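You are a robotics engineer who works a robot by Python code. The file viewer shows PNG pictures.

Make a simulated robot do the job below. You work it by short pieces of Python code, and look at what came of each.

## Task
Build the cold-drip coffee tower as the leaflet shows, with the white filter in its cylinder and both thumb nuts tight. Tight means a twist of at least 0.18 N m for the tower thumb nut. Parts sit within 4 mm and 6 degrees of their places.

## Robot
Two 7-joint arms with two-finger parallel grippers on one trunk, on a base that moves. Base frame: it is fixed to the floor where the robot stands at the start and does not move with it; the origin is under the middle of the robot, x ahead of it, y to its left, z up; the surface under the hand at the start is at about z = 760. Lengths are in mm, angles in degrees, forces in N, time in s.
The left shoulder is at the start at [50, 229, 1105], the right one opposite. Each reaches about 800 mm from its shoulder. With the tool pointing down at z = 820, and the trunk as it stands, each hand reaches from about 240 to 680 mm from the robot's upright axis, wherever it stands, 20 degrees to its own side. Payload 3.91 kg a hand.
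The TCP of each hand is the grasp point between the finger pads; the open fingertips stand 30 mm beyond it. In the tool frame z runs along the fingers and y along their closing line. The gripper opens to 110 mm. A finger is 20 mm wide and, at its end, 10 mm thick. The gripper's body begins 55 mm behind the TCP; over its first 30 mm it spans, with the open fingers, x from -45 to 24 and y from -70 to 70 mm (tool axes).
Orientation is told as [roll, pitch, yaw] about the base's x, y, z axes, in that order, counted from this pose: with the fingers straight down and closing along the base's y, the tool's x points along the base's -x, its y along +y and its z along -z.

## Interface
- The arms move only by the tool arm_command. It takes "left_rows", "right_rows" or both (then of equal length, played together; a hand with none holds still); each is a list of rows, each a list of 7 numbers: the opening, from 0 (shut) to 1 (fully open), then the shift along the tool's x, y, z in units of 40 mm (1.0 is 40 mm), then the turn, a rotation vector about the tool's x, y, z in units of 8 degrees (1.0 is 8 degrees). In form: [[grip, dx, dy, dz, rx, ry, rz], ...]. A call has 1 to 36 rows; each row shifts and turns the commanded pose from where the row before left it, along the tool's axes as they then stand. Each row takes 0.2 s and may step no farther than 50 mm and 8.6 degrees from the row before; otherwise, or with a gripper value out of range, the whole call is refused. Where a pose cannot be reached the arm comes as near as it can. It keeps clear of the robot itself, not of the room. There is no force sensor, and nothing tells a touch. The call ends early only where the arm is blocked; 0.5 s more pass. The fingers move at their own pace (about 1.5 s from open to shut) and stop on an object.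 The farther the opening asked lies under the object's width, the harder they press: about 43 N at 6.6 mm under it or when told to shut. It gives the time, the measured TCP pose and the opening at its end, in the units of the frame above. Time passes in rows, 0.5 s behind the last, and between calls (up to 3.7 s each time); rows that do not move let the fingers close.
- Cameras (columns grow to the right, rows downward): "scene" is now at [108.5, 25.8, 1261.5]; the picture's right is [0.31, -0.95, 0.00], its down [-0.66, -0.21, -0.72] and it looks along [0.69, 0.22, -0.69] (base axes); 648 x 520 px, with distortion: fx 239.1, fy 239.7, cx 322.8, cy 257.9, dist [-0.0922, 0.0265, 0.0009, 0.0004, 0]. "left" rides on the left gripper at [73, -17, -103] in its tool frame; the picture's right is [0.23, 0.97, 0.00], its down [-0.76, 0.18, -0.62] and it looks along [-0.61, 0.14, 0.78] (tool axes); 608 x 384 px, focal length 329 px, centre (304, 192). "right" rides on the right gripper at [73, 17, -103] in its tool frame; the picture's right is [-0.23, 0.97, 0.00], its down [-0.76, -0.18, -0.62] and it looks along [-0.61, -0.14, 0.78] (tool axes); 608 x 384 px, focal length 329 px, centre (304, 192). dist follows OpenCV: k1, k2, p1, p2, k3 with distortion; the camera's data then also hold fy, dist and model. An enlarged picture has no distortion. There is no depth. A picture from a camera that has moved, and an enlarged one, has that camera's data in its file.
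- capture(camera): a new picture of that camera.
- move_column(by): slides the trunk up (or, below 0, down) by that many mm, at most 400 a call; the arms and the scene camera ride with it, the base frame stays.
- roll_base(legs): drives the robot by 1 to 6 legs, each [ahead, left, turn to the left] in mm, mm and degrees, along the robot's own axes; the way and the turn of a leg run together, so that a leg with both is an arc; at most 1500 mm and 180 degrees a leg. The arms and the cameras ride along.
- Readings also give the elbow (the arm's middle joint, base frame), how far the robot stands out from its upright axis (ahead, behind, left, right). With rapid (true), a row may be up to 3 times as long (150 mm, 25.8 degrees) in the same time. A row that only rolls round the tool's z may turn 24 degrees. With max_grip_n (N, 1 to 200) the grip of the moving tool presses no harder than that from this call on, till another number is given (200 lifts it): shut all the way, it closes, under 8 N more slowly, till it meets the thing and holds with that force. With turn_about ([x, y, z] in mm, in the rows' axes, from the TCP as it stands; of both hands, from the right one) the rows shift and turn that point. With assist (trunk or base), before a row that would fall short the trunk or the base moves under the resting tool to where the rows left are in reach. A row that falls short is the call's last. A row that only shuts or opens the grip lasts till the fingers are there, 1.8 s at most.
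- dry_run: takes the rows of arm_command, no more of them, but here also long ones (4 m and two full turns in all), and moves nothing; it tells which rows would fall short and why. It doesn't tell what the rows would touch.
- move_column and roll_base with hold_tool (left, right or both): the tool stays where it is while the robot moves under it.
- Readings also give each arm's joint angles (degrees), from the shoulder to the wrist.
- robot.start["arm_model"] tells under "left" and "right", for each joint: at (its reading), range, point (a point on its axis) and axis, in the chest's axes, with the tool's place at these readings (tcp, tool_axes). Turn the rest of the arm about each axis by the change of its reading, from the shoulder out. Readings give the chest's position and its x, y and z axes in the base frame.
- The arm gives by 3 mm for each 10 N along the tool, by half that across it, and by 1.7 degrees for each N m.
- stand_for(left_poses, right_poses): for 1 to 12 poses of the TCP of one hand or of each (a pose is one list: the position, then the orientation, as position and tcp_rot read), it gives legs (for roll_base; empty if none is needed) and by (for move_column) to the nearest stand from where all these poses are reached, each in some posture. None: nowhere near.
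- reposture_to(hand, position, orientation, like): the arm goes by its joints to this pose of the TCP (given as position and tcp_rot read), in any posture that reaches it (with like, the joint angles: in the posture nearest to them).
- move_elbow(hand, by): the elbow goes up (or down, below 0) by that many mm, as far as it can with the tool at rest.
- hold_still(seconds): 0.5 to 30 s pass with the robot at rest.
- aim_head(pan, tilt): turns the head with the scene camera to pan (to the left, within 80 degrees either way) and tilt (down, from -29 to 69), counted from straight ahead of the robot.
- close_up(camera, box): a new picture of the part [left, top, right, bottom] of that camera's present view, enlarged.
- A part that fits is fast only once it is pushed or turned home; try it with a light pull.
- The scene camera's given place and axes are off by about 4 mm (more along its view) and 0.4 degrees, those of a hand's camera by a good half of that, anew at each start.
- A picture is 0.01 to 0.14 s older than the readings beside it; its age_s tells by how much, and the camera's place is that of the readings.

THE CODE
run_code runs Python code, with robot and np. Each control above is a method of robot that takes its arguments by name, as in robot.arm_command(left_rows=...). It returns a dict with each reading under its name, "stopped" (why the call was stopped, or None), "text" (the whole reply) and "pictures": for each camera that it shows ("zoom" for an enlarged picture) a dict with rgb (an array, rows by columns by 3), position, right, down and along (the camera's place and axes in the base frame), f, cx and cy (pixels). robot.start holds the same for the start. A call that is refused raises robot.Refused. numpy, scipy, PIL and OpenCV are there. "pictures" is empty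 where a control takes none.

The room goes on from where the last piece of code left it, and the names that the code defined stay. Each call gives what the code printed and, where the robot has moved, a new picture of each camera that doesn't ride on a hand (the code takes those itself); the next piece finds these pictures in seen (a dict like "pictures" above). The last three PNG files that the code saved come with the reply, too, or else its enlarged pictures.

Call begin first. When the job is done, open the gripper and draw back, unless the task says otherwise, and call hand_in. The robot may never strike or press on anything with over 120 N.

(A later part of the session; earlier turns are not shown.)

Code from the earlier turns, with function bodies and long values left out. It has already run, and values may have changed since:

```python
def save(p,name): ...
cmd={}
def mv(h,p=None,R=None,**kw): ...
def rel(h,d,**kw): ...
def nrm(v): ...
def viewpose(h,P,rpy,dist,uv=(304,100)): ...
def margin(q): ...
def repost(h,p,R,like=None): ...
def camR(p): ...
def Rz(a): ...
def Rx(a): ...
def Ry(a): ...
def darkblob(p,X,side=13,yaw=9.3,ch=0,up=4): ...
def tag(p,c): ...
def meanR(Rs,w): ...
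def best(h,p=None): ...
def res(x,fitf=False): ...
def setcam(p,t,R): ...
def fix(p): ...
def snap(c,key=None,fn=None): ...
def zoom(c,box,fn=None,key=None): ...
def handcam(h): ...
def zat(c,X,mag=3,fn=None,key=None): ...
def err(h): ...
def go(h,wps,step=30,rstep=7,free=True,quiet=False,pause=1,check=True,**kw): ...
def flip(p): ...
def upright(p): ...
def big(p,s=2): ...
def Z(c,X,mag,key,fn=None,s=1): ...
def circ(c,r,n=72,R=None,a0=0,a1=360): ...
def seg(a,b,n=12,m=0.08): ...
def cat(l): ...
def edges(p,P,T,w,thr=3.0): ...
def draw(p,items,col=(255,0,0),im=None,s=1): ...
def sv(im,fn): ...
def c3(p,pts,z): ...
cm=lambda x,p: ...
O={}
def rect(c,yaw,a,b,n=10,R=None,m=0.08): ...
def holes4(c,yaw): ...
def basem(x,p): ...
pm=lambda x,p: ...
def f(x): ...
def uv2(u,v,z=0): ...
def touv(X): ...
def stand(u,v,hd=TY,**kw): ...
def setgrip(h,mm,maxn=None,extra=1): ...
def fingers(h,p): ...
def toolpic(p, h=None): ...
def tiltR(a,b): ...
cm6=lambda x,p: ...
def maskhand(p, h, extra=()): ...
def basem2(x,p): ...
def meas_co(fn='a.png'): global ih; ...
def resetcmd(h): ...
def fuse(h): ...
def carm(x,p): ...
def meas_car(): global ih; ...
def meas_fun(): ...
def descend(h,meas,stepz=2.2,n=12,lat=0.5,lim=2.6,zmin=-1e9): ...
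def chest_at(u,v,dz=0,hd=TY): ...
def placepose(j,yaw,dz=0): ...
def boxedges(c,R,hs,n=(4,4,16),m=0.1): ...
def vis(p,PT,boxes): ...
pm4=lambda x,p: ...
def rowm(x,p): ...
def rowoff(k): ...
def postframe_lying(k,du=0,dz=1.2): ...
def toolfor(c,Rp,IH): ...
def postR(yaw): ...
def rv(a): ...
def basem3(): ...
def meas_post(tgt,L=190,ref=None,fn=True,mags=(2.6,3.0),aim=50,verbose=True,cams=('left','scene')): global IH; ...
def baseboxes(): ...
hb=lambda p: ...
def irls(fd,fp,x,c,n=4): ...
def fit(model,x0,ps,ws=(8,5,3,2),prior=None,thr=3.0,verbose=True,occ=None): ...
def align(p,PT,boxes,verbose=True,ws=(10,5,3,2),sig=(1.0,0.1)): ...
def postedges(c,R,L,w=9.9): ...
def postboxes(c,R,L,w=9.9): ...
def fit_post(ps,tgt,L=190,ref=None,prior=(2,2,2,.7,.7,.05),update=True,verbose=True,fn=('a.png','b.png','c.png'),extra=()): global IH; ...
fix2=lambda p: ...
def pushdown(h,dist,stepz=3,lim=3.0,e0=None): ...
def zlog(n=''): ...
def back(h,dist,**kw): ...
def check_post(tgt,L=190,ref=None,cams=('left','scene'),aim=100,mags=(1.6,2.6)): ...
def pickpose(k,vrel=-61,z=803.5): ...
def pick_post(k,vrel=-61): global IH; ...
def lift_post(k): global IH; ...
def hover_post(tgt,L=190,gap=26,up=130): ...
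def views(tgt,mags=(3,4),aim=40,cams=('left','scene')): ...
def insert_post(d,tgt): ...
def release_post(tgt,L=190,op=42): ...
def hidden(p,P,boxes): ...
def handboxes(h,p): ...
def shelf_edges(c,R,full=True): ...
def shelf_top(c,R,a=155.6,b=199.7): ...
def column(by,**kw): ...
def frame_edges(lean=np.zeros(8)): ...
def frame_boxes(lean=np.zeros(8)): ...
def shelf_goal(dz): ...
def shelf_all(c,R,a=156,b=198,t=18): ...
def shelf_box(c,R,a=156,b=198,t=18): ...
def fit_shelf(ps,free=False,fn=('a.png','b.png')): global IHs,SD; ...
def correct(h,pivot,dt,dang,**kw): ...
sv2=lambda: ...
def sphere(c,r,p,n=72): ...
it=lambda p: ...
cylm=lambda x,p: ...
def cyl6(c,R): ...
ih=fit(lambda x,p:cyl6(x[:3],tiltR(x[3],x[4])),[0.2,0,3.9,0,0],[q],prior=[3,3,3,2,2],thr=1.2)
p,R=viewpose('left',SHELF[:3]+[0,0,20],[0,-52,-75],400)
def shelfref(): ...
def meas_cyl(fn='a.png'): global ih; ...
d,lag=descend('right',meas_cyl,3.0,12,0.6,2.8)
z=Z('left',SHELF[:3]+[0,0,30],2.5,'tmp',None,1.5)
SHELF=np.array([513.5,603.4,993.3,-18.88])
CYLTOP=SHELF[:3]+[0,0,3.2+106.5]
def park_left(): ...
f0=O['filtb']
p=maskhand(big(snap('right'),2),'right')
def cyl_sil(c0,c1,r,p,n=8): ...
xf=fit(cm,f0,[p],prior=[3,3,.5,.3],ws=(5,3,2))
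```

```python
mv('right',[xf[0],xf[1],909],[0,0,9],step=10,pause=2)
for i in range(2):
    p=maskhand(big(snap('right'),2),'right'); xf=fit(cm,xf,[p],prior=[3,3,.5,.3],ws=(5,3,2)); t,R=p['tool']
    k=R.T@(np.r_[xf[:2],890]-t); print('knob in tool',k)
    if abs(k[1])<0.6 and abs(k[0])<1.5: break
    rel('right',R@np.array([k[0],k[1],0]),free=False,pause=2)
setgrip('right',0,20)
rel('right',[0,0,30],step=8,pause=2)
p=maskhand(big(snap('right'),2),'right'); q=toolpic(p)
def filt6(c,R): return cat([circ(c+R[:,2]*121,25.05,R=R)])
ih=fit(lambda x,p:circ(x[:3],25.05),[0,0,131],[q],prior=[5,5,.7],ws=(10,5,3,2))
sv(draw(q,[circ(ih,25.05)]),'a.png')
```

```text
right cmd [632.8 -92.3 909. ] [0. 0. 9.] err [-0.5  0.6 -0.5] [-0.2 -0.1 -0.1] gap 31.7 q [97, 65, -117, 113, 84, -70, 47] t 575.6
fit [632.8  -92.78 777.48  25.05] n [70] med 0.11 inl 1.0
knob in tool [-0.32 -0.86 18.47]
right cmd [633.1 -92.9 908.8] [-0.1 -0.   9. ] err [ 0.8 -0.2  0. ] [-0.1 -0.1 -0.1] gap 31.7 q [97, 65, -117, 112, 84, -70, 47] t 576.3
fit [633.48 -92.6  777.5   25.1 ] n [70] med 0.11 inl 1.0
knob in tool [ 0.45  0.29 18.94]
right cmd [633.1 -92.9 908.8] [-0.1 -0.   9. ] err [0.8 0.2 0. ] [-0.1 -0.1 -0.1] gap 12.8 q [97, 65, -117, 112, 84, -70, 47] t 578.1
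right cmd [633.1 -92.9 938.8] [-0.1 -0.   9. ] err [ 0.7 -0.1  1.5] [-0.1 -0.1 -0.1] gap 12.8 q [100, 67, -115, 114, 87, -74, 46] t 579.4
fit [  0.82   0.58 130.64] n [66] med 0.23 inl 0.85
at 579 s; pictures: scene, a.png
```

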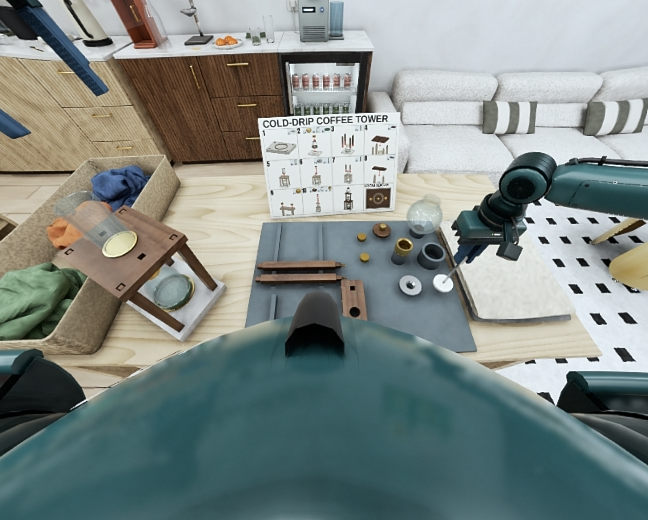

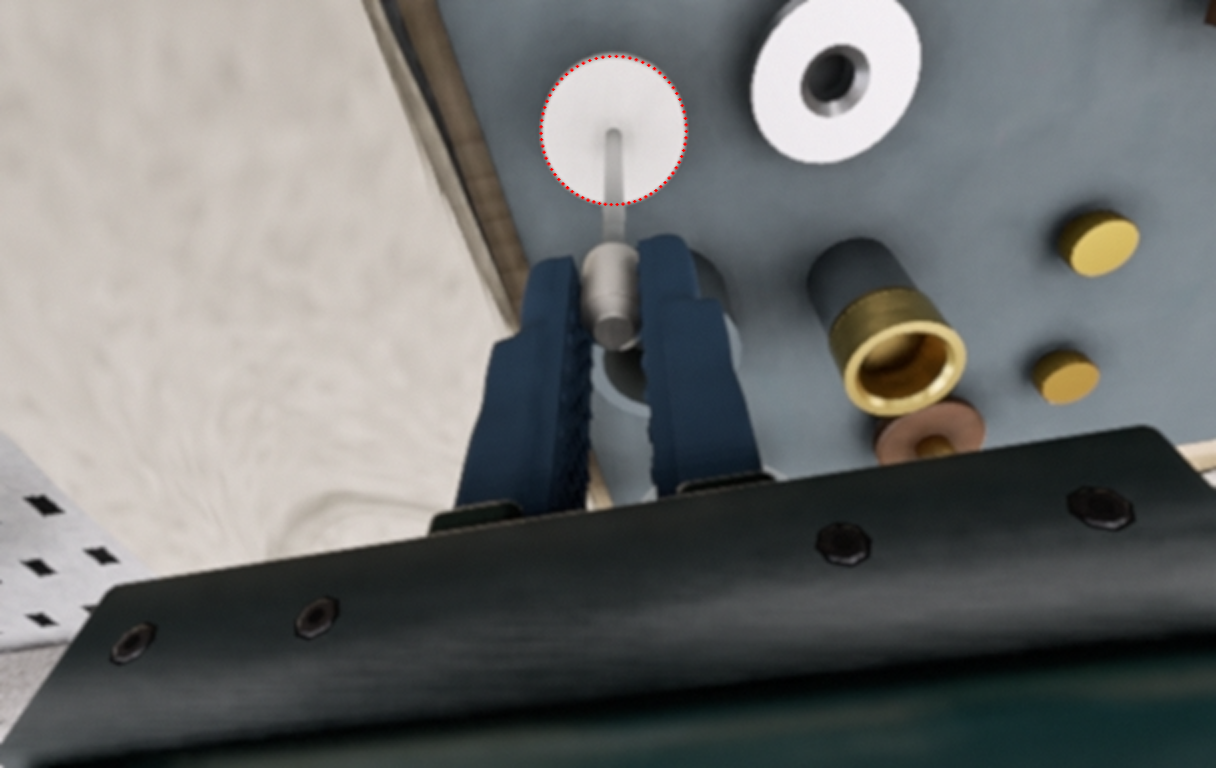

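```python
mv('right',[640,-50,1080],[0,0,20],step=25)
column(82)
mv('right',[650,0,1230],[0,0,20],step=25)
def to_tower(side=True,zl=20,yl=-75):
    stand(180,430)
    if side:
        p,R=viewpose('left',SHELF[:3]+[0,0,zl],[0,-52,yl],400)
        go('left',[([480,880,max(1230,p[2]+30)],[0,-35,-85]),(p,R)],pause=1)
to_tower(zl=90)
go('right',[([550,450,1280],[0,0,26]),([SHELF[0],SHELF[1],1280],[0,0,26])],step=25)
mv('right',[SHELF[0],SHELF[1],1256],[0,0,26],step=10,pause=2)
def meas_filt(fn='a.png'):
    global ih
    p=big(snap('right'),2); t,R=p['tool']; maskhand(p,'right'); q=toolpic(p)
    ih=fit(lambda x,p:circ(x[:3],25.05),[ih[0],ih[1],131],[q],ws=(4,3,2),prior=[1,1,.1],verbose=False)
    c=t+R@ih
    maskhand(p,'right',[np.vstack([circ(c,27)[0],circ(c-[0,0,9],27)[0]]),np.vstack([circ(CYLTOP,31)[0],circ(SHELF[:3],35)[0]])])
    x=fit(lambda x,p:shelf_top(x[:3],Rz(x[3]),155.4,199.6),SHELF,[p],ws=(10,5,3,2),prior=[3,3,1,1],verbose=False)
    d=c-x[:3]; print('  ih',ih,'disc top-shelf',d,'shelf',x)
    sv(draw(p,[circ(c,25.05,36)],(0,255,0),draw(p,[shelf_top(x[:3],Rz(x[3]),155.4,199.6),circ(x[:3]+[0,0,109.7],29,36)])),fn); return d
d=meas_filt()
def side(X,it,mag=3,fn='b.png'):
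    z=Z('left',X,mag,'side',None,1.5); sv(draw(z,it),fn); return z
side(CYLTOP,[circ(CYLTOP,29,24),circ(SHELF[:3]+d,25,24)]);
```

```text
right cmd [ 640.  -50. 1080.] [ 0.  0. 20.] err [ 2.6  0.3 -1.3] [-0.2  0.2 -0.3] gap 12.8 q [114, 60, -105, 112, 103, -91, 39] t 581.2
[191.4, 156.3, 1281.9] [-503.0, 0.0]
right cmd [ 650.    0. 1230.] [ 0.  0. 20.] err [-0.3 -2.5 -0.4] [ 0.4 -0.1  0.2] gap 12.8 q [118, 50, -101, 105, 110, -96, 42] t 584.8
[108.3, 452.8, 8.6] [108.9, 450.6, 1284.2] [489.0, 295.0, 552.0, 521.0] None
stand uv [ 178.65  427.77 1284.2 ]
left cmd [ 425.9  850.2 1186.1] [  0. -52. -75.] err [ 0.9 -0.4  0.4] [-0.1  0.2  0.1] gap 109.8 q [96, 92, -93, 104, 141, -78, -75] t 591.5
right cmd [ 513.5  603.4 1280. ] [ 0.  0. 26.] err [-0.4 -0.8  0.2] [ 0.   0.  -0.3] gap 12.8 q [119, -3, -93, 70, 118, -96, 56] t 595.2
right cmd [ 513.5  603.4 1256. ] [ 0.  0. 26.] err [0.9 0.3 1. ] [ 0.1 -0.   0.2] gap 12.8 q [117, -3, -95, 72, 118, -92, 57] t 596.3
  ih [  0.56   0.19 131.02] disc top-shelf [  0.13   0.1  132.71] shelf [513.37 603.87 993.19 -18.89]
at 596 s; pictures: scene, a.png, b.png
```

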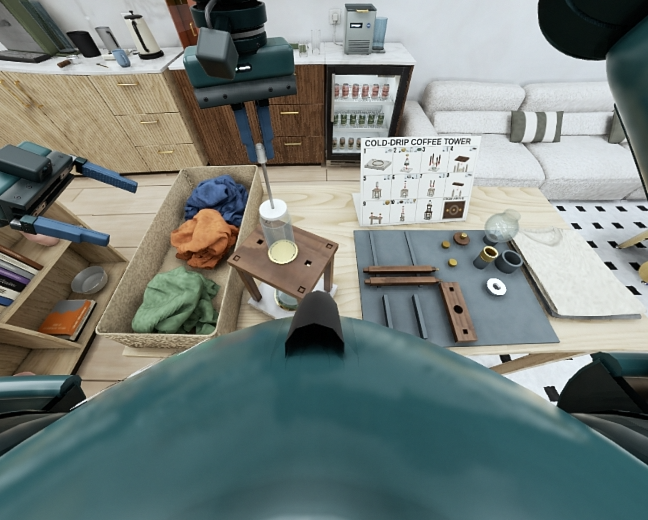

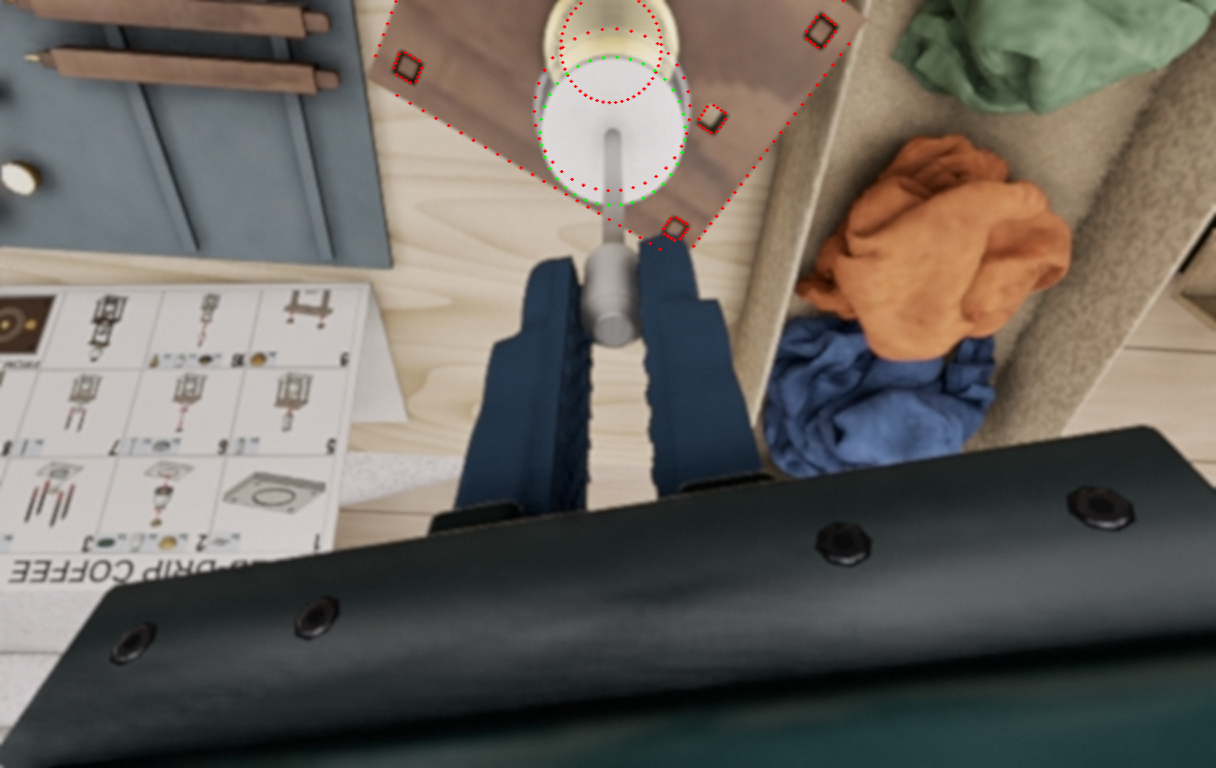

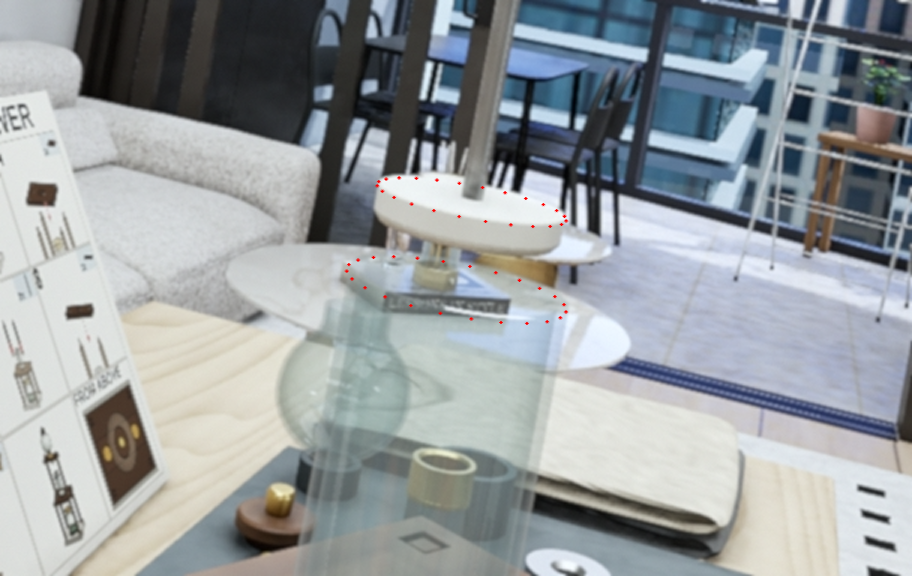

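```python
rel('right',[-d[0],-d[1],121-d[2]],step=4,pause=2)
d,lag=descend('right',meas_filt,3.0,5,0.6,2.5)
assert lag<2.5
for k in range(4):
    rel('right',[-d[0]*.7,-d[1]*.7,-(d[2]-20)/(4-k)],step=5,free=False); d=meas_filt()
    assert err('right')[0][2]<3
d,lag=descend('right',meas_filt,2.5,8,0.5,2.5)
side(SHELF[:3]+[0,0,65],[circ(CYLTOP,29,24)],2);
```

```text
right cmd [ 513.8  603.4 1244.7] [ 0.  -0.  26.1] err [0.6 0.8 0.3] [ 0.1 -0.   0.2] gap 12.8 q [116, -2, -96, 74, 117, -91, 57] t 597.4
  ih [  0.26   0.12 131.03] disc top-shelf [  0.21   0.7  120.53] shelf [513.77 603.67 993.21 -18.86]
  ih [  0.17   0.07 131.02] disc top-shelf [  0.41   0.78 117.74] shelf [513.48 603.53 992.84 -18.89]
step 0 lag 0.2 err [ 0.6  0.8 -0.2] [0.  0.  0.1]
  ih [  0.28   0.07 131.03] disc top-shelf [  0.64   0.02 113.85] shelf [513.16 603.31 992.8  -18.83]
step 1 lag 0.0 err [ 0.5  0.3 -1. ] [-0.   0.   0.2]
  ih [  0.32   0.22 131.04] disc top-shelf [ -0.47  -0.43 111.65] shelf [512.6  603.54 992.74 -18.85]
step 2 lag 0.8 err [-0.3  0.  -0.1] [-0.   0.1  0.2]
  ih [  0.34   0.01 131.04] disc top-shelf [ -0.74   0.93 108.12] shelf [513.35 603.15 993.04 -18.86]
step 3 lag 0.3 err [-0.1  1.  -0.6] [-0.   0.1  0.2]
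  ih [  0.45   0.1  131.04] disc top-shelf [  0.29   0.27 105.12] shelf [513.45 602.72 993.4  -18.86]
step 4 lag 0.3 err [ 0.4  0.8 -0.5] [-0.   0.1  0.2]
right cmd [ 513.7  602.3 1208.5] [ 0.1 -0.  26.1] err [-0.5  0.3 -1.1] [0.  0.1 0.2] gap 12.8 q [113, -2, -98, 77, 114, -88, 59] t 602.5
  ih [  0.63   0.16 131.03] disc top-shelf [-0.98 -0.58 82.84] shelf [513.15 603.27 993.11 -18.84]
right cmd [ 514.4  602.7 1187.6] [ 0.1 -0.  26.1] err [-0.  -0.3 -0.6] [-0.   0.1  0.2] gap 12.8 q [112, -2, -100, 78, 114, -85, 60] t 604.0
  ih [  0.66   0.13 131.02] disc top-shelf [-0.36 -0.6  63.32] shelf [513.63 602.95 992.84 -18.89]
right cmd [ 514.6  603.1 1165.9] [ 0.1 -0.  26.1] err [ 0.7 -0.2 -0.3] [-0.   0.1  0.2] gap 12.8 q [110, -2, -101, 79, 112, -83, 60] t 605.3
  ih [  0.63   0.04 131.02] disc top-shelf [ 0.57  0.33 41.9 ] shelf [513.73 602.72 992.7  -18.89]
right cmd [ 514.2  602.9 1144. ] [ 0.1 -0.  26.1] err [-0.1 -0.3 -1. ] [-0.1  0.   0.2] gap 12.8 q [108, -2, -102, 80, 110, -81, 61] t 606.6
  ih [  0.3   -0.12 131.  ] disc top-shelf [ 0.09 -0.04 18.64] shelf [513.65 602.32 993.29 -18.86]
  ih [  0.32  -0.17 131.  ] disc top-shelf [ 0.09 -0.1  18.65] shelf [513.66 602.33 993.28 -18.86]
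  ih [  0.33  -0.29 131.  ] disc top-shelf [ 0.81 -0.11 16.83] shelf [513.38 602.51 992.8  -18.82]
step 0 lag 0.7 err [ 0.5 -0.4 -1. ] [0.  0.1 0.2]
  ih [  0.29  -0.29 131.01] disc top-shelf [ 1.03 -1.03 14.19] shelf [513.69 602.85 993.   -18.81]
step 1 lag 0.5 err [ 1.4 -1.2 -0.9] [0.  0.1 0.2]
  ih [  0.29  -0.36 131.  ] disc top-shelf [-0.03 -0.34 13.02] shelf [513.4  602.97 993.23 -18.82]
step 2 lag 1.9 err [ 0.1 -0.9  0.7] [ 0.  -0.   0.2]
  ih [  0.32  -0.3  131.01] disc top-shelf [-0.06 -0.31 12.95] shelf [513.74 603.02 993.21 -18.88]
step 3 lag 4.3 err [ 0.6 -1.   3.1] [0.1 0.  0.1]
at 610 s; pictures: scene, a.png, b.png
```

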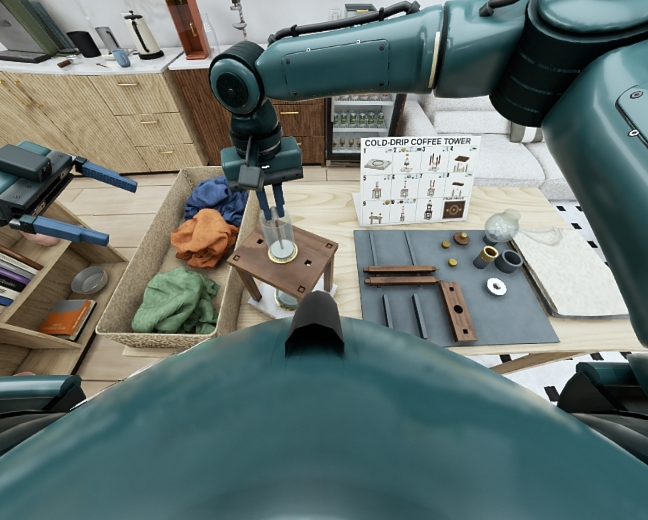

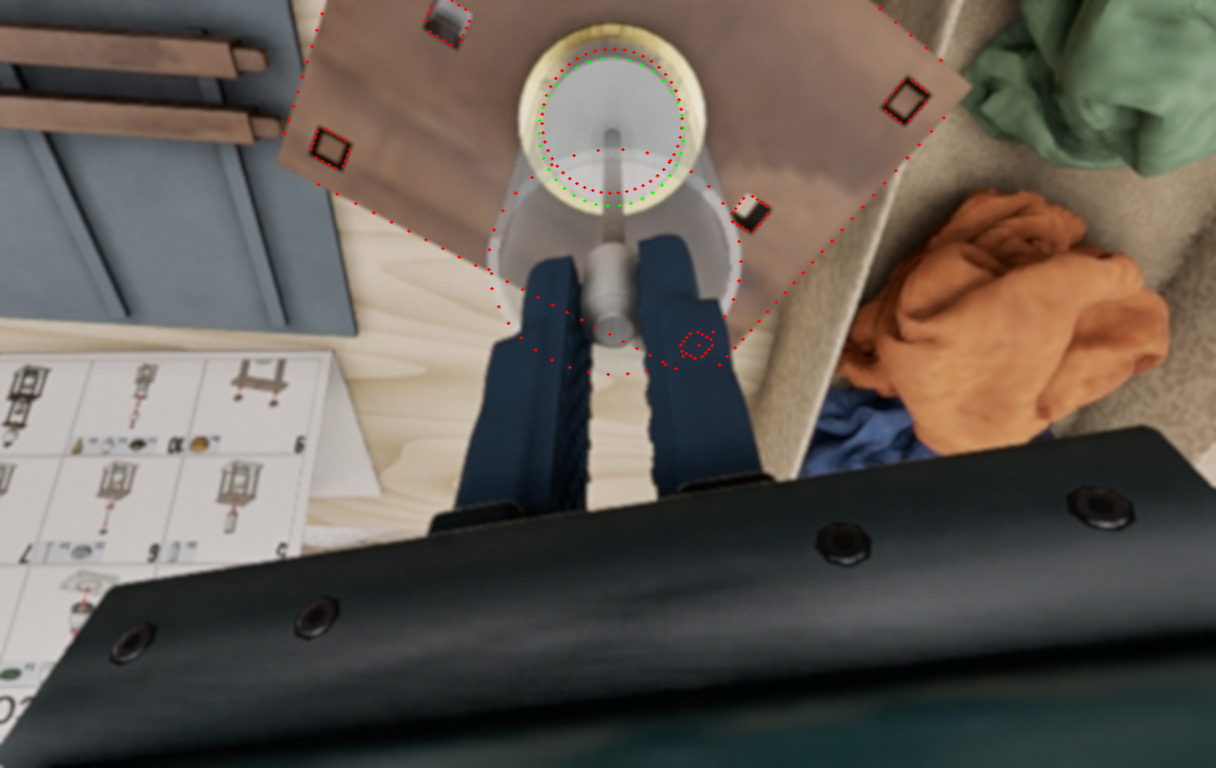

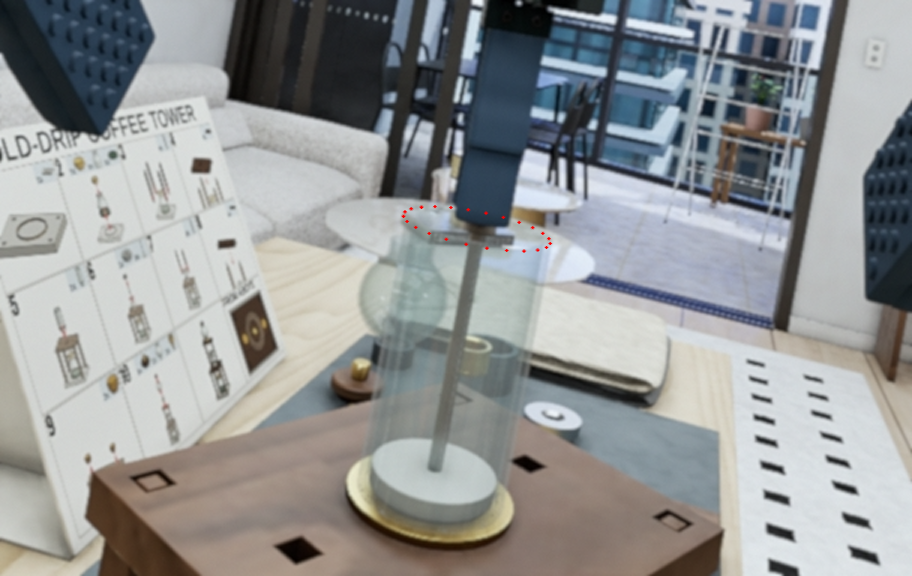

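```python
rel('right',[0,0,3.0],step=2,free=False)
setgrip('right',34)
rel('right',[0,0,40],step=10,free=False); rel('right',[0,0,40],step=20)
park_left()
go('right',[([560,450,1220],[0,0,20]),([560,260,1200],[0,0,10])])
stand(215,130); column(-120)
c=O['disc']
mv('right',[600,-100,1000],[0,0,30])
mv('left',[560,420,1200],[0,-10,-85])
p,R=viewpose('left',c[:3],[0,-52,-85],380); print(p)
```

```text
right cmd [ 513.3  603.7 1137. ] [ 0.1 -0.  26.1] err [ 0.3 -0.8 -0. ] [-0.   0.1  0.1] gap 12.8 q [107, -2, -102, 80, 109, -80, 61] t 610.2
right cmd [ 513.3  603.7 1137. ] [ 0.1 -0.  26.1] err [ 0.8 -1.2 -1. ] [-0.1 -0.   0.1] gap 34.1 q [107, -2, -102, 81, 109, -80, 61] t 611.2
right cmd [ 513.3  603.7 1177. ] [ 0.1 -0.  26.1] err [-0.4 -1.3 -0.7] [0.  0.  0.1] gap 34.1 q [111, -2, -100, 79, 113, -84, 60] t 612.4
right cmd [ 513.3  603.7 1217. ] [ 0.1 -0.  26.1] err [ 1.6  0.8 -2.7] [-0.1 -0.   0.1] gap 34.1 q [114, -2, -98, 76, 115, -88, 58] t 613.3
left cmd [ 470.  840. 1330.] [  0. -15. -90.] err [-1.4  1.9 -3. ] [ 0.1 -0.3  0.3] gap 109.8 q [120, 63, -87, 90, 120, -112, -61] t 615.3
right cmd [ 560.  260. 1200.] [ 0.  0. 10.] err [-0.2  0.5 -1. ] [-0.   0.  -0.1] gap 34.1 q [120, 57, -107, 110, 108, -93, 50] t 618.6
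[193.9, 164.1, 8.6] [192.1, 162.2, 1283.8] [488.0, 295.0, 555.0, 547.0] None
stand uv [ 215.29  129.85 1283.8 ]
[191.8, 163.3, 1163.8] [-382.0, 121.0]
right cmd [ 600. -100. 1000.] [ 0.  0. 30.] err [ 0.6 -0.  -0.1] [ 0.2 -0.1  0.1] gap 34.1 q [113, 75, -110, 122, 96, -88, 25] t 626.2
left cmd [ 560.  420. 1200.] [  0. -10. -85.] err [-0.1 -0.8 -1.1] [0.  0.2 0.1] gap 109.8 q [120, 50, -87, 101, 122, -103, -35] t 628.3
[585.47 226.83 885.78]
at 628 s; pictures: scene
```

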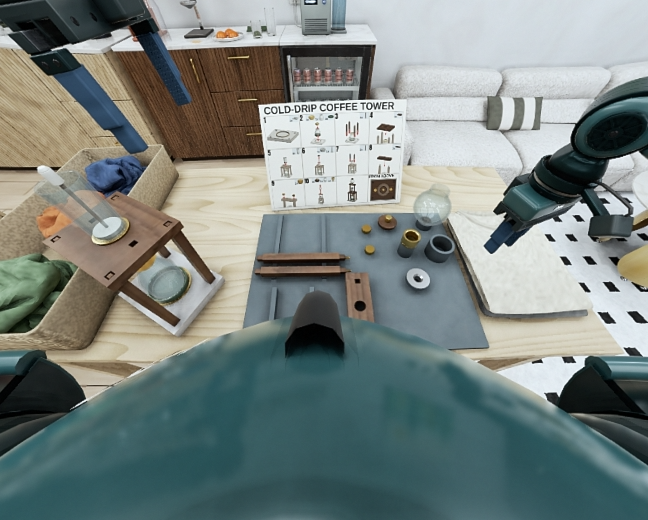

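```python
setgrip('right',110,extra=0)
p,R=viewpose('right',c[:3]+[30,0,0],[0,-48,70],280,(304,90)); print(p)
go('right',[([590,-130,1000],[0,-25,60]),(p+[0,0,60],R),(p,R)],pause=2)
z=Z('right',c[:3],4,'dsc',None,1.5)
sv(draw(z,[circ([c[0],c[1],zz],r,36) for zz,r in((788.4,29.2),(776.4,29.2),(768.6,25))]),'a.png')
z2=Z('right',[740,90,790],3,'nuts',None,1.5)
sv(draw(z2,[circ([*O[n][:2],zz],r,24) for n in('nut1','nut2') for zz,r in((785.2,12.8),(774,13),(768.6,8))]),'b.png')
```

```text
right cmd [ 600.3 -100.   999.9] [ 0.  -0.1 30.1] err [-0.5 -0.2 -1.5] [ 0.   0.1 -0. ] gap 110.2 q [113, 75, -110, 122, 96, -88, 25] t 629.7
[ 601.7  -137.82  876.99]
right cmd [ 601.7 -137.8  877. ] [  0. -48.  70.] err [0.4 0.2 0. ] [0.2 0.1 0. ] gap 110.2 q [107, 96, -136, 109, 134, -40, -83] t 633.2
at 633 s; pictures: scene, a.png, b.png
```

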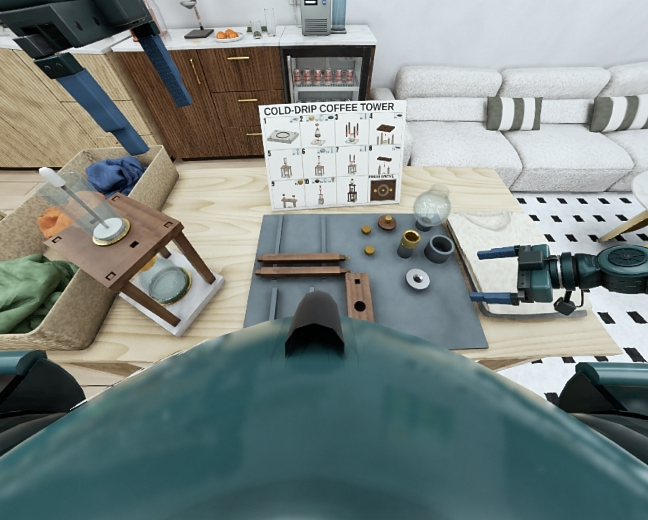

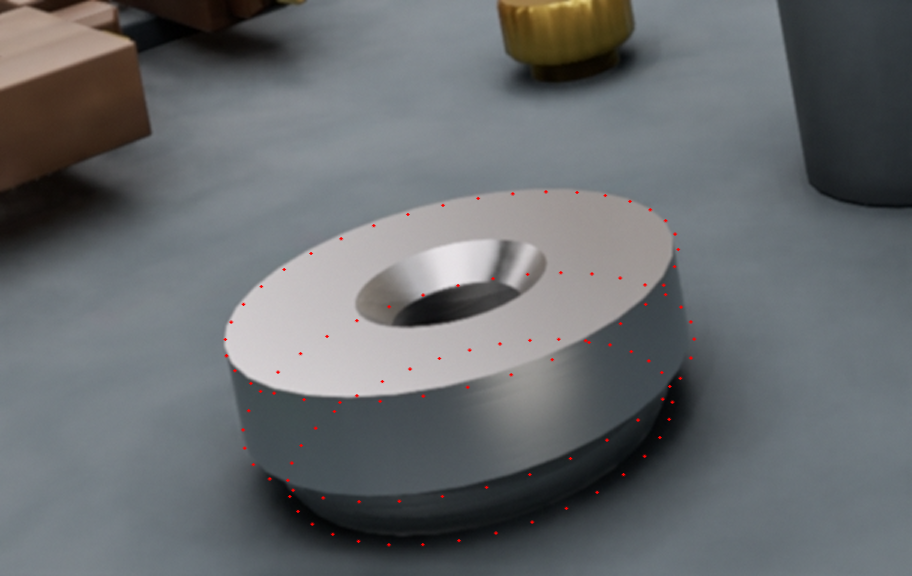

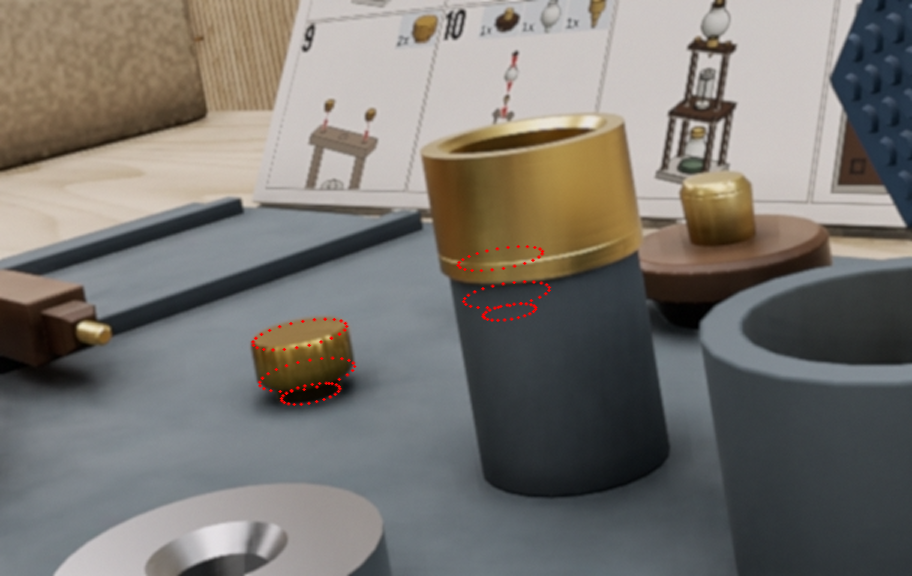

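```python
go('right',[(cmd['right'][0]+[0,0,70],None),([610,-70,980],[0,-20,45]),([c[0],c[1],950],[0,0,20])])
setgrip('right',80,extra=0)
mv('right',[c[0],c[1],850],[0,0,20],step=20,pause=2)
p=maskhand(big(snap('right'),2),'right'); xc=fit(cm,c,[p],prior=[5,5,.3,.1])
mv('right',[xc[0],xc[1],809],[0,0,20],step=10,pause=2)
def centre_on(xc,zt,n=3,tol=0.6,model=cm,prior=[3,3,1.5,.01],thr=3.0):
    for i in range(n):
        p=maskhand(big(snap('right'),2),'right'); xc=fit(model,xc,[p],prior=prior,ws=(6,4,2),thr=thr); t,R=p['tool']
        k=R.T@(xc[:3]-t); print('in tool',k)
        dz=k[2]-zt
        if abs(k[1])<tol and abs(k[0])<1.2 and abs(dz)<0.8: break
        rel('right',R@np.array([k[0],k[1],dz])*0.9,free=False,pause=2)
    sv(draw(p,[model(xc,p)]),'a.png'); return xc,k
xc,k=centre_on(xc,20.0)
setgrip('right',0,22)
rel('right',[0,0,40],step=10,pause=2)
p=big(snap('right'),2); q=toolpic(maskhand(p,'right'))
ih=fit(cm6,[*k,29.21,0,0],[q],prior=[3,3,3,.01,3,3]); sv(draw(q,[cm6(ih,q)]),'a.png')
```

```text
right cmd [625.5 -12.5 950. ] [ 0.  0. 20.] err [-1.2  2.3  0.7] [-0.3  0.2 -0.3] gap 110.2 q [101, 57, -108, 117, 92, -80, 48] t 636.6
right cmd [624.9 -11.5 950.3] [-0.1  0.1 19.9] err [-0.1  0.1 -0. ] [-0.2  0.1 -0.2] gap 80.4 q [101, 57, -108, 117, 92, -80, 47] t 638.9
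right cmd [625.5 -12.5 850. ] [ 0.  0. 20.] err [ 0.  -1.6 -1.7] [-0.3  0.3 -0.1] gap 80.4 q [90, 54, -114, 112, 81, -68, 48] t 640.6
fit [625.01 -12.69 788.31  29.16] n [72] med 0.18 inl 0.99
right cmd [625.  -12.7 809. ] [ 0.  0. 20.] err [ 0.3 -1.2 -0.2] [ 0.3 -0.1 -0.1] gap 80.4 q [84, 52, -115, 108, 76, -62, 49] t 642.1
fit [625.36 -12.39 789.12  29.16] n [67] med 0.26 inl 0.93
in tool [-0.67  1.26 19.65]
right cmd [625.3 -11.8 809.3] [ 0.1 -0.  20. ] err [-0.6 -0.5  0.6] [ 0.3 -0.1 -0.2] gap 80.4 q [84, 51, -115, 108, 76, -63, 49] t 642.8
fit [624.83 -12.65 788.86  29.16] n [68] med 0.27 inl 0.94
in tool [-0.2  -0.77 20.58]
right cmd [625.7 -12.3 808.7] [ 0.1 -0.  20. ] err [ 0.3 -1.1 -0.1] [ 0.2 -0.1 -0.2] gap 80.4 q [84, 51, -115, 107, 76, -62, 49] t 643.5
fit [625.61 -12.92 789.02  29.16] n [68] med 0.25 inl 0.96
in tool [ 0.42  0.36 19.6 ]
right cmd [625.7 -12.3 808.7] [ 0.1 -0.  20. ] err [ 0.4 -0.3  0.5] [-0.3 -0.2 -0.1] gap 57.2 q [84, 51, -115, 108, 76, -63, 50] t 645.1
right cmd [625.7 -12.3 848.7] [ 0.1 -0.  20. ] err [-0.7 -1.3  0.4] [-0.3 -0.1 -0.1] gap 57.2 q [89, 54, -112, 112, 80, -69, 49] t 646.4
fit [-0.01 -0.17 20.14 29.21  0.15 -0.14] n [49] med 0.24 inl 1.0
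at 646 s; pictures: scene, a.png
```

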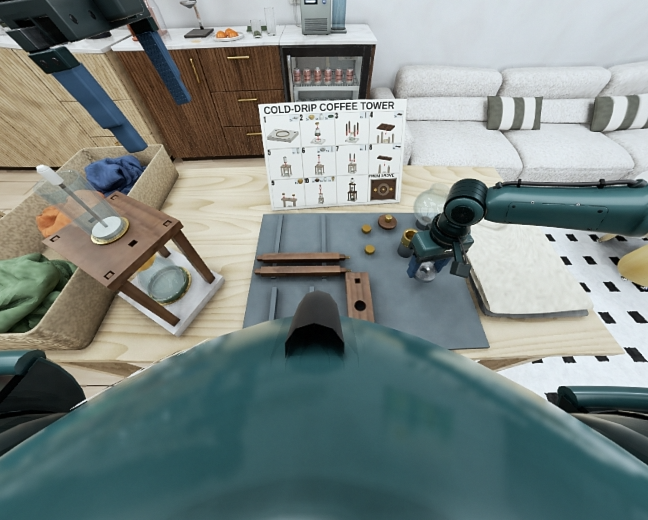

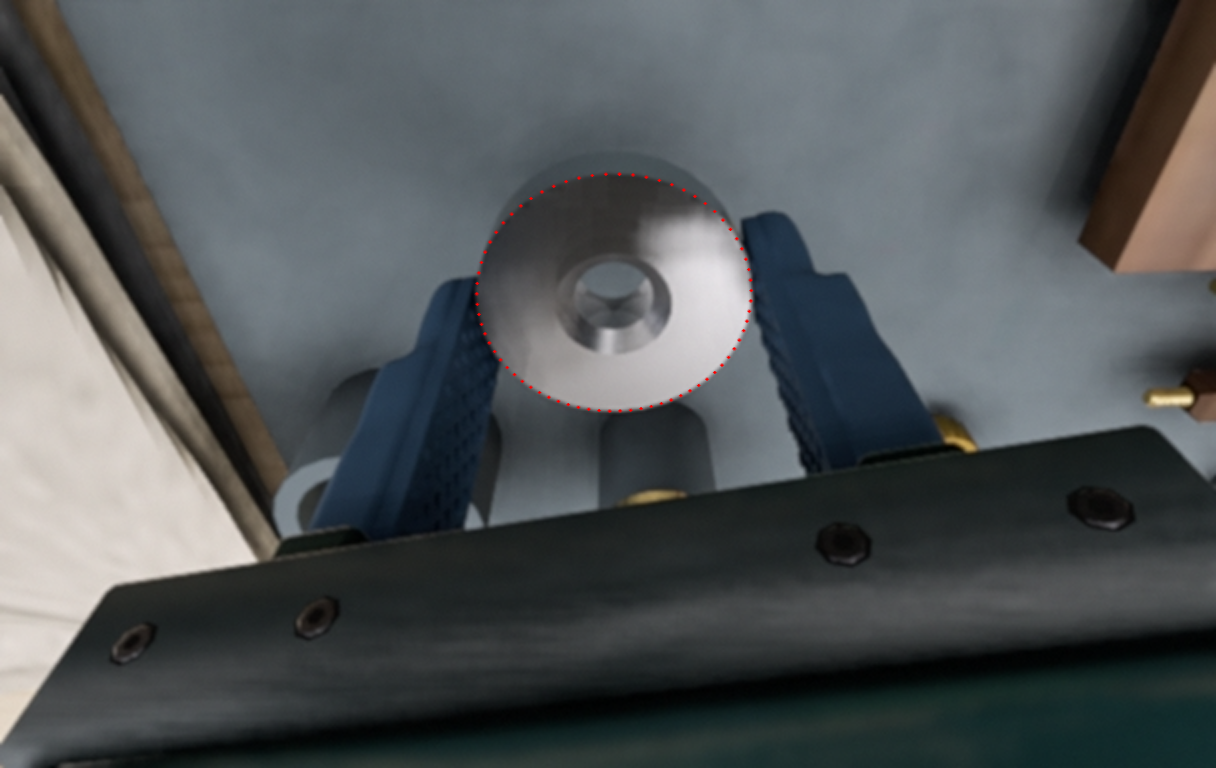

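```python
mv('right',[640,0,1090],[0,0,20],step=30)
column(120)
mv('left',[540,540,1330],[0,-15,-90])
to_tower(zl=110)
go('right',[([550,450,1230],[0,0,26]),([SHELF[0],SHELF[1],1220],[0,0,26])],step=25)
mv('right',[SHELF[0],SHELF[1],1185],[0,0,26],step=10,pause=2)
def meas_round(r,hgt,tgt_model,x0,occl=(),fn='a.png',prior=[3,3,1,1],ihprior=[1,1,1,.01,.5,.5],over=()):
    global ih
    p=big(snap('right'),2); t,R=p['tool']; maskhand(p,'right'); q=toolpic(p)
    x=fit(cm6,ih,[q],ws=(5,3,2),prior=ihprior,verbose=False)
    c=t+R@x[:3]
    maskhand(p,'right',[np.vstack([circ(c,r+2)[0],circ(c-[0,0,hgt],r+2)[0]])]+list(occl))
    y=fit(lambda x,p:tgt_model(x),x0,[p],ws=(10,5,3,2),prior=prior,verbose=False)
    d=c-y[:3]; print('  ih',x,'part-ref',d,'ref',y)
    sv(draw(p,[circ(c,r,36)],(0,255,0),draw(p,[tgt_model(y)]+list(over))),fn); return d
shm=lambda x: shelf_top(x[:3],Rz(x[3]),155.4,199.6)
cylocc=[np.vstack([circ(CYLTOP,31)[0],circ(SHELF[:3],35)[0]])]
KN=SHELF[:3]+[0,0,134]
meas_cap=lambda: meas_round(29.2,20,shm,SHELF,cylocc,over=[circ(CYLTOP,29,36),circ(KN-[0,0,3],7,12)])
d=meas_cap()
side(CYLTOP+[0,0,25],[circ(CYLTOP,29,24),circ(SHELF[:3]+d,29.2,24),circ(KN-[0,0,3],7,12)],3.5);
```

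```text
right cmd [ 640.    0. 1090.] [ 0.  0. 20.] err [-0.1  0.5  0.2] [-0.2 -0.1 -0.1] gap 57.2 q [113, 53, -97, 109, 107, -97, 45] t 648.8
[191.0, 163.1, 1281.3] [-502.0, 1.0]
left cmd [ 540.  540. 1330.] [  0. -15. -90.] err [0.5 0.6 0.4] [-0.  -0.1 -0.2] gap 109.8 q [118, 64, -84, 93, 121, -113, -58] t 653.0
[115.2, 450.6, 8.6] [109.9, 447.7, 1282.0] [474.0, 295.0, 560.0, 529.0] None
stand uv [ 179.18  424.75 1282.  ]
left cmd [ 425.9  850.2 1206.1] [  0. -52. -75.] err [ 0.6  0.3 -1. ] [ 0.1 -0.  -0.1] gap 109.8 q [94, 92, -87, 103, 141, -81, -73] t 658.9
right cmd [ 513.5  603.4 1220. ] [ 0.  0. 26.] err [-0.1 -0.3  0.9] [-0.1  0.2 -0.1] gap 57.2 q [112, -3, -93, 75, 112, -92, 60] t 662.3
right cmd [ 513.5  603.4 1185. ] [ 0.  0. 26.] err [ 1.7  1.1 -0.1] [-0.2  0.1 -0. ] gap 57.2 q [109, -2, -96, 77, 110, -88, 61] t 663.6
  ih [-0.07 -0.15 20.29 29.21  0.1   0.11] part-ref [  0.48   0.93 172.02] ref [514.41 603.36 992.83 -18.83]
at 664 s; pictures: scene, a.png, b.png
```

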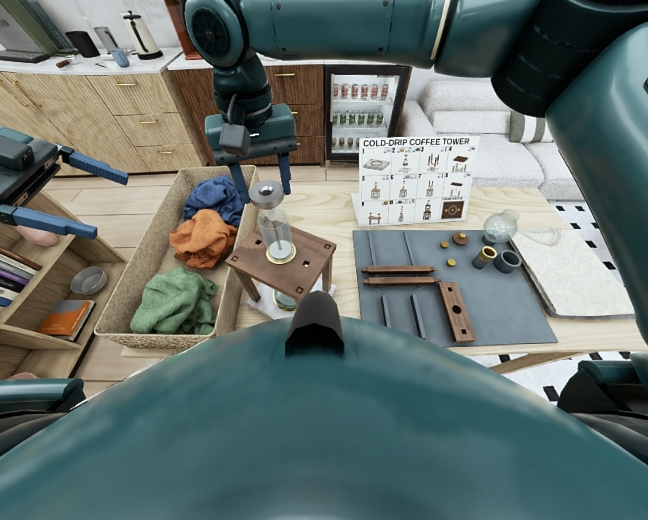

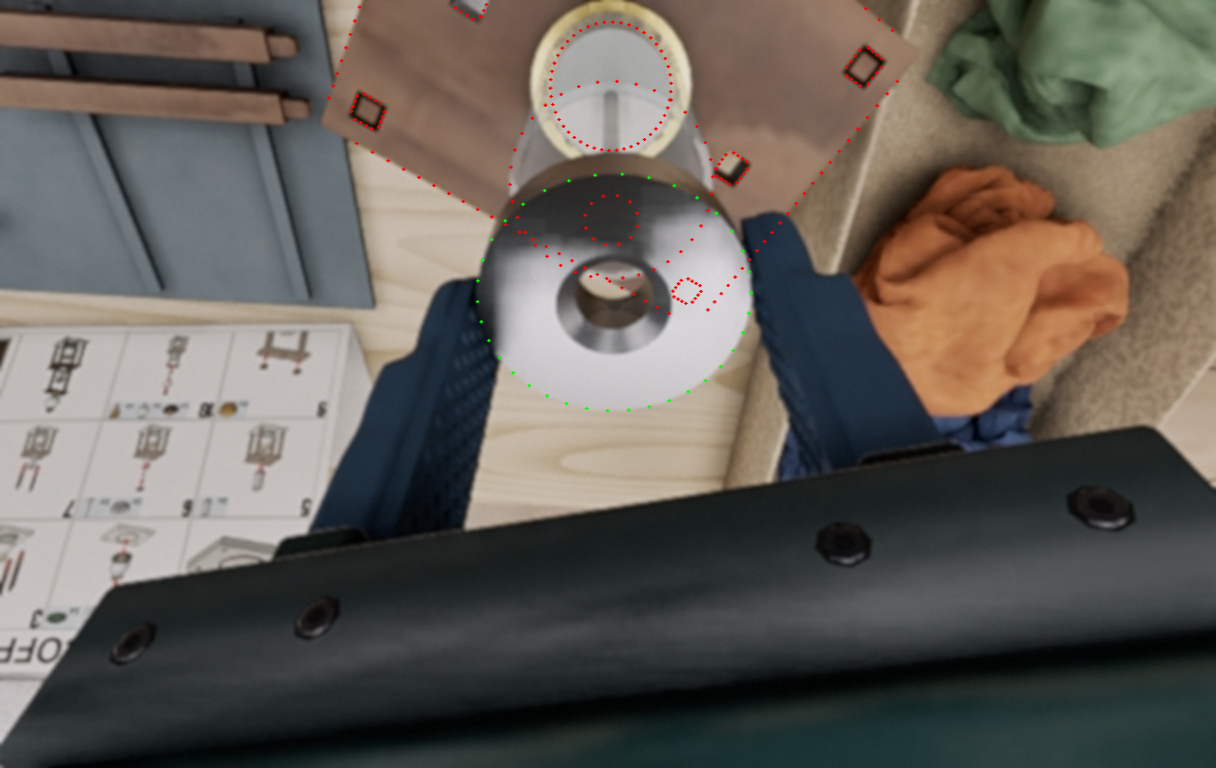

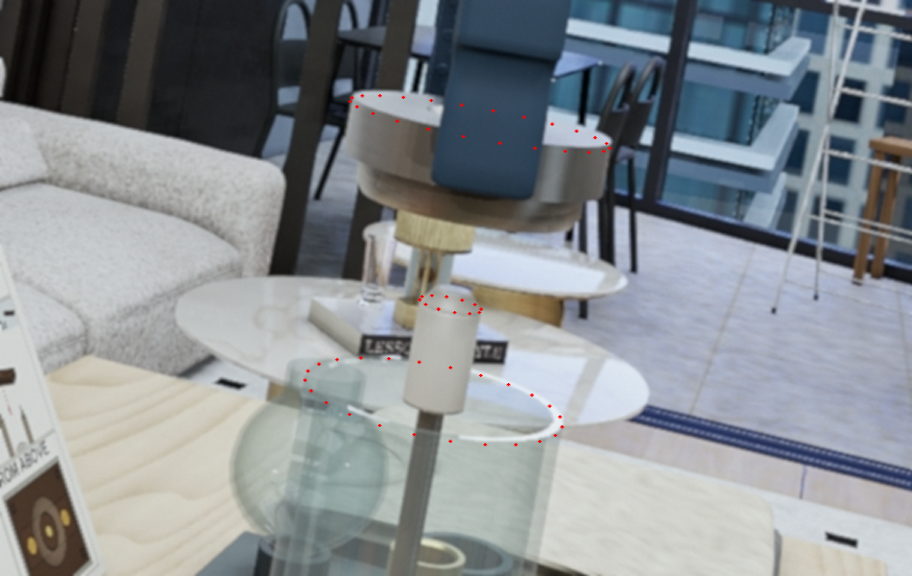

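```python
rel('right',[-d[0],-d[1],157-d[2]],step=5,pause=2)
d=meas_cap(); rel('right',[-d[0],-d[1],0],free=False,quiet=True)
d,lag=descend('right',meas_cap,3.0,15,0.5,2.8)
side(CYLTOP+[0,0,10],[],3.5);
```

```text
right cmd [ 513.8  602.9 1170. ] [-0.   0.1 26. ] err [ 0.3  0.4 -0.6] [-0.1  0.1 -0.1] gap 57.2 q [107, -2, -97, 78, 109, -86, 62] t 664.9
  ih [-0.08 -0.14 20.36 29.21  0.11  0.08] part-ref [ -0.08  -0.69 156.34] ref [513.96 603.94 992.75 -18.86]
  ih [-0.06 -0.17 20.29 29.21  0.15  0.09] part-ref [  0.03  -0.83 156.39] ref [513.82 604.07 992.75 -18.85]
  ih [-0.08 -0.17 20.36 29.21  0.13  0.07] part-ref [  0.82   0.17 153.46] ref [513.46 604.13 992.74 -18.9 ]
step 0 lag 0.1 err [ 0.6  0.2 -0. ] [ 0.   0.2 -0. ]
  ih [-0.09 -0.14 20.37 29.21  0.04  0.13] part-ref [ -0.75   0.3  150.49] ref [513.59 604.08 992.55 -18.88]
step 1 lag 0.1 err [-0.4  0.2 -0.5] [-0.   0.2 -0. ]
  ih [-0.07 -0.14 20.33 29.21  0.09  0.12] part-ref [ -0.69  -0.39 147.35] ref [513.73 603.34 992.73 -18.88]
step 2 lag 0.0 err [-0.7 -0.6 -0.4] [-0.   0.2 -0. ]
  ih [-0.03 -0.13 20.31 29.21  0.06  0.21] part-ref [  0.74   0.29 144.21] ref [513.3  603.36 992.96 -18.85]
step 3 lag 0.0 err [ 0.  -0.3 -0.6] [-0.1  0.2  0. ]
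  ih [-0.07 -0.12 20.38 29.21  0.07  0.16] part-ref [  0.07  -0.11 141.2 ] ref [513.89 603.6  993.04 -18.82]
step 4 lag 0.0 err [ 0.3 -0.2 -0.3] [-0.   0.1  0. ]
  ih [-0.04 -0.15 20.32 29.21  0.12  0.13] part-ref [  0.    -0.08 137.83] ref [514.   604.12 993.05 -18.86]
step 5 lag 0.0 err [ 0.5  0.2 -0.5] [-0.  0.  0.]
  ih [-0.05 -0.14 20.31 29.21  0.14  0.15] part-ref [  0.27   0.07 134.59] ref [514.41 603.56 992.86 -18.86]
step 6 lag 0.0 err [ 1.2 -0.2 -1.2] [-0.   0.1 -0. ]
  ih [-0.05 -0.14 20.34 29.21  0.2   0.15] part-ref [ -0.53   0.2  131.69] ref [514.15 604.02 992.87 -18.85]
step 7 lag 0.1 err [ 0.1  0.3 -1. ] [-0.   0.1  0. ]
  ih [-0.05 -0.15 20.35 29.21  0.1   0.13] part-ref [ -0.12  -0.01 128.85] ref [514.18 603.76 993.01 -18.91]
step 8 lag 0.3 err [ 0.4 -0.  -0.6] [-0.   0.1 -0. ]
  ih [-0.04 -0.12 20.31 29.21  0.19  0.14] part-ref [ -0.26   0.   126.42] ref [514.28 603.95 993.22 -18.86]
step 9 lag 0.8 err [0.3 0.2 0.2] [0. 0. 0.]
  ih [-0.08 -0.11 20.41 29.21  0.31  0.03] part-ref [  0.01   0.11 123.53] ref [513.78 603.66 993.37 -18.84]
step 10 lag 0.9 err [-0.2  0.1  0. ] [-0.   0.1  0. ]
  ih [ 0.12 -0.09 20.07 29.21  0.31 -0.  ] part-ref [ -0.32   0.21 121.41] ref [513.89 603.74 993.03 -18.86]
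step 11 lag 1.8 err [-0.4  0.4  0.6] [0.  0.1 0. ]
  ih [ 0.09 -0.1  20.11 29.21  0.3   0.01] part-ref [ -0.27   0.3  121.26] ref [513.74 603.47 992.89 -18.85]
step 12 lag 4.7 err [-0.7  0.2  3.3] [0.2 0.1 0. ]
at 676 s; pictures: scene, a.png, b.png
```

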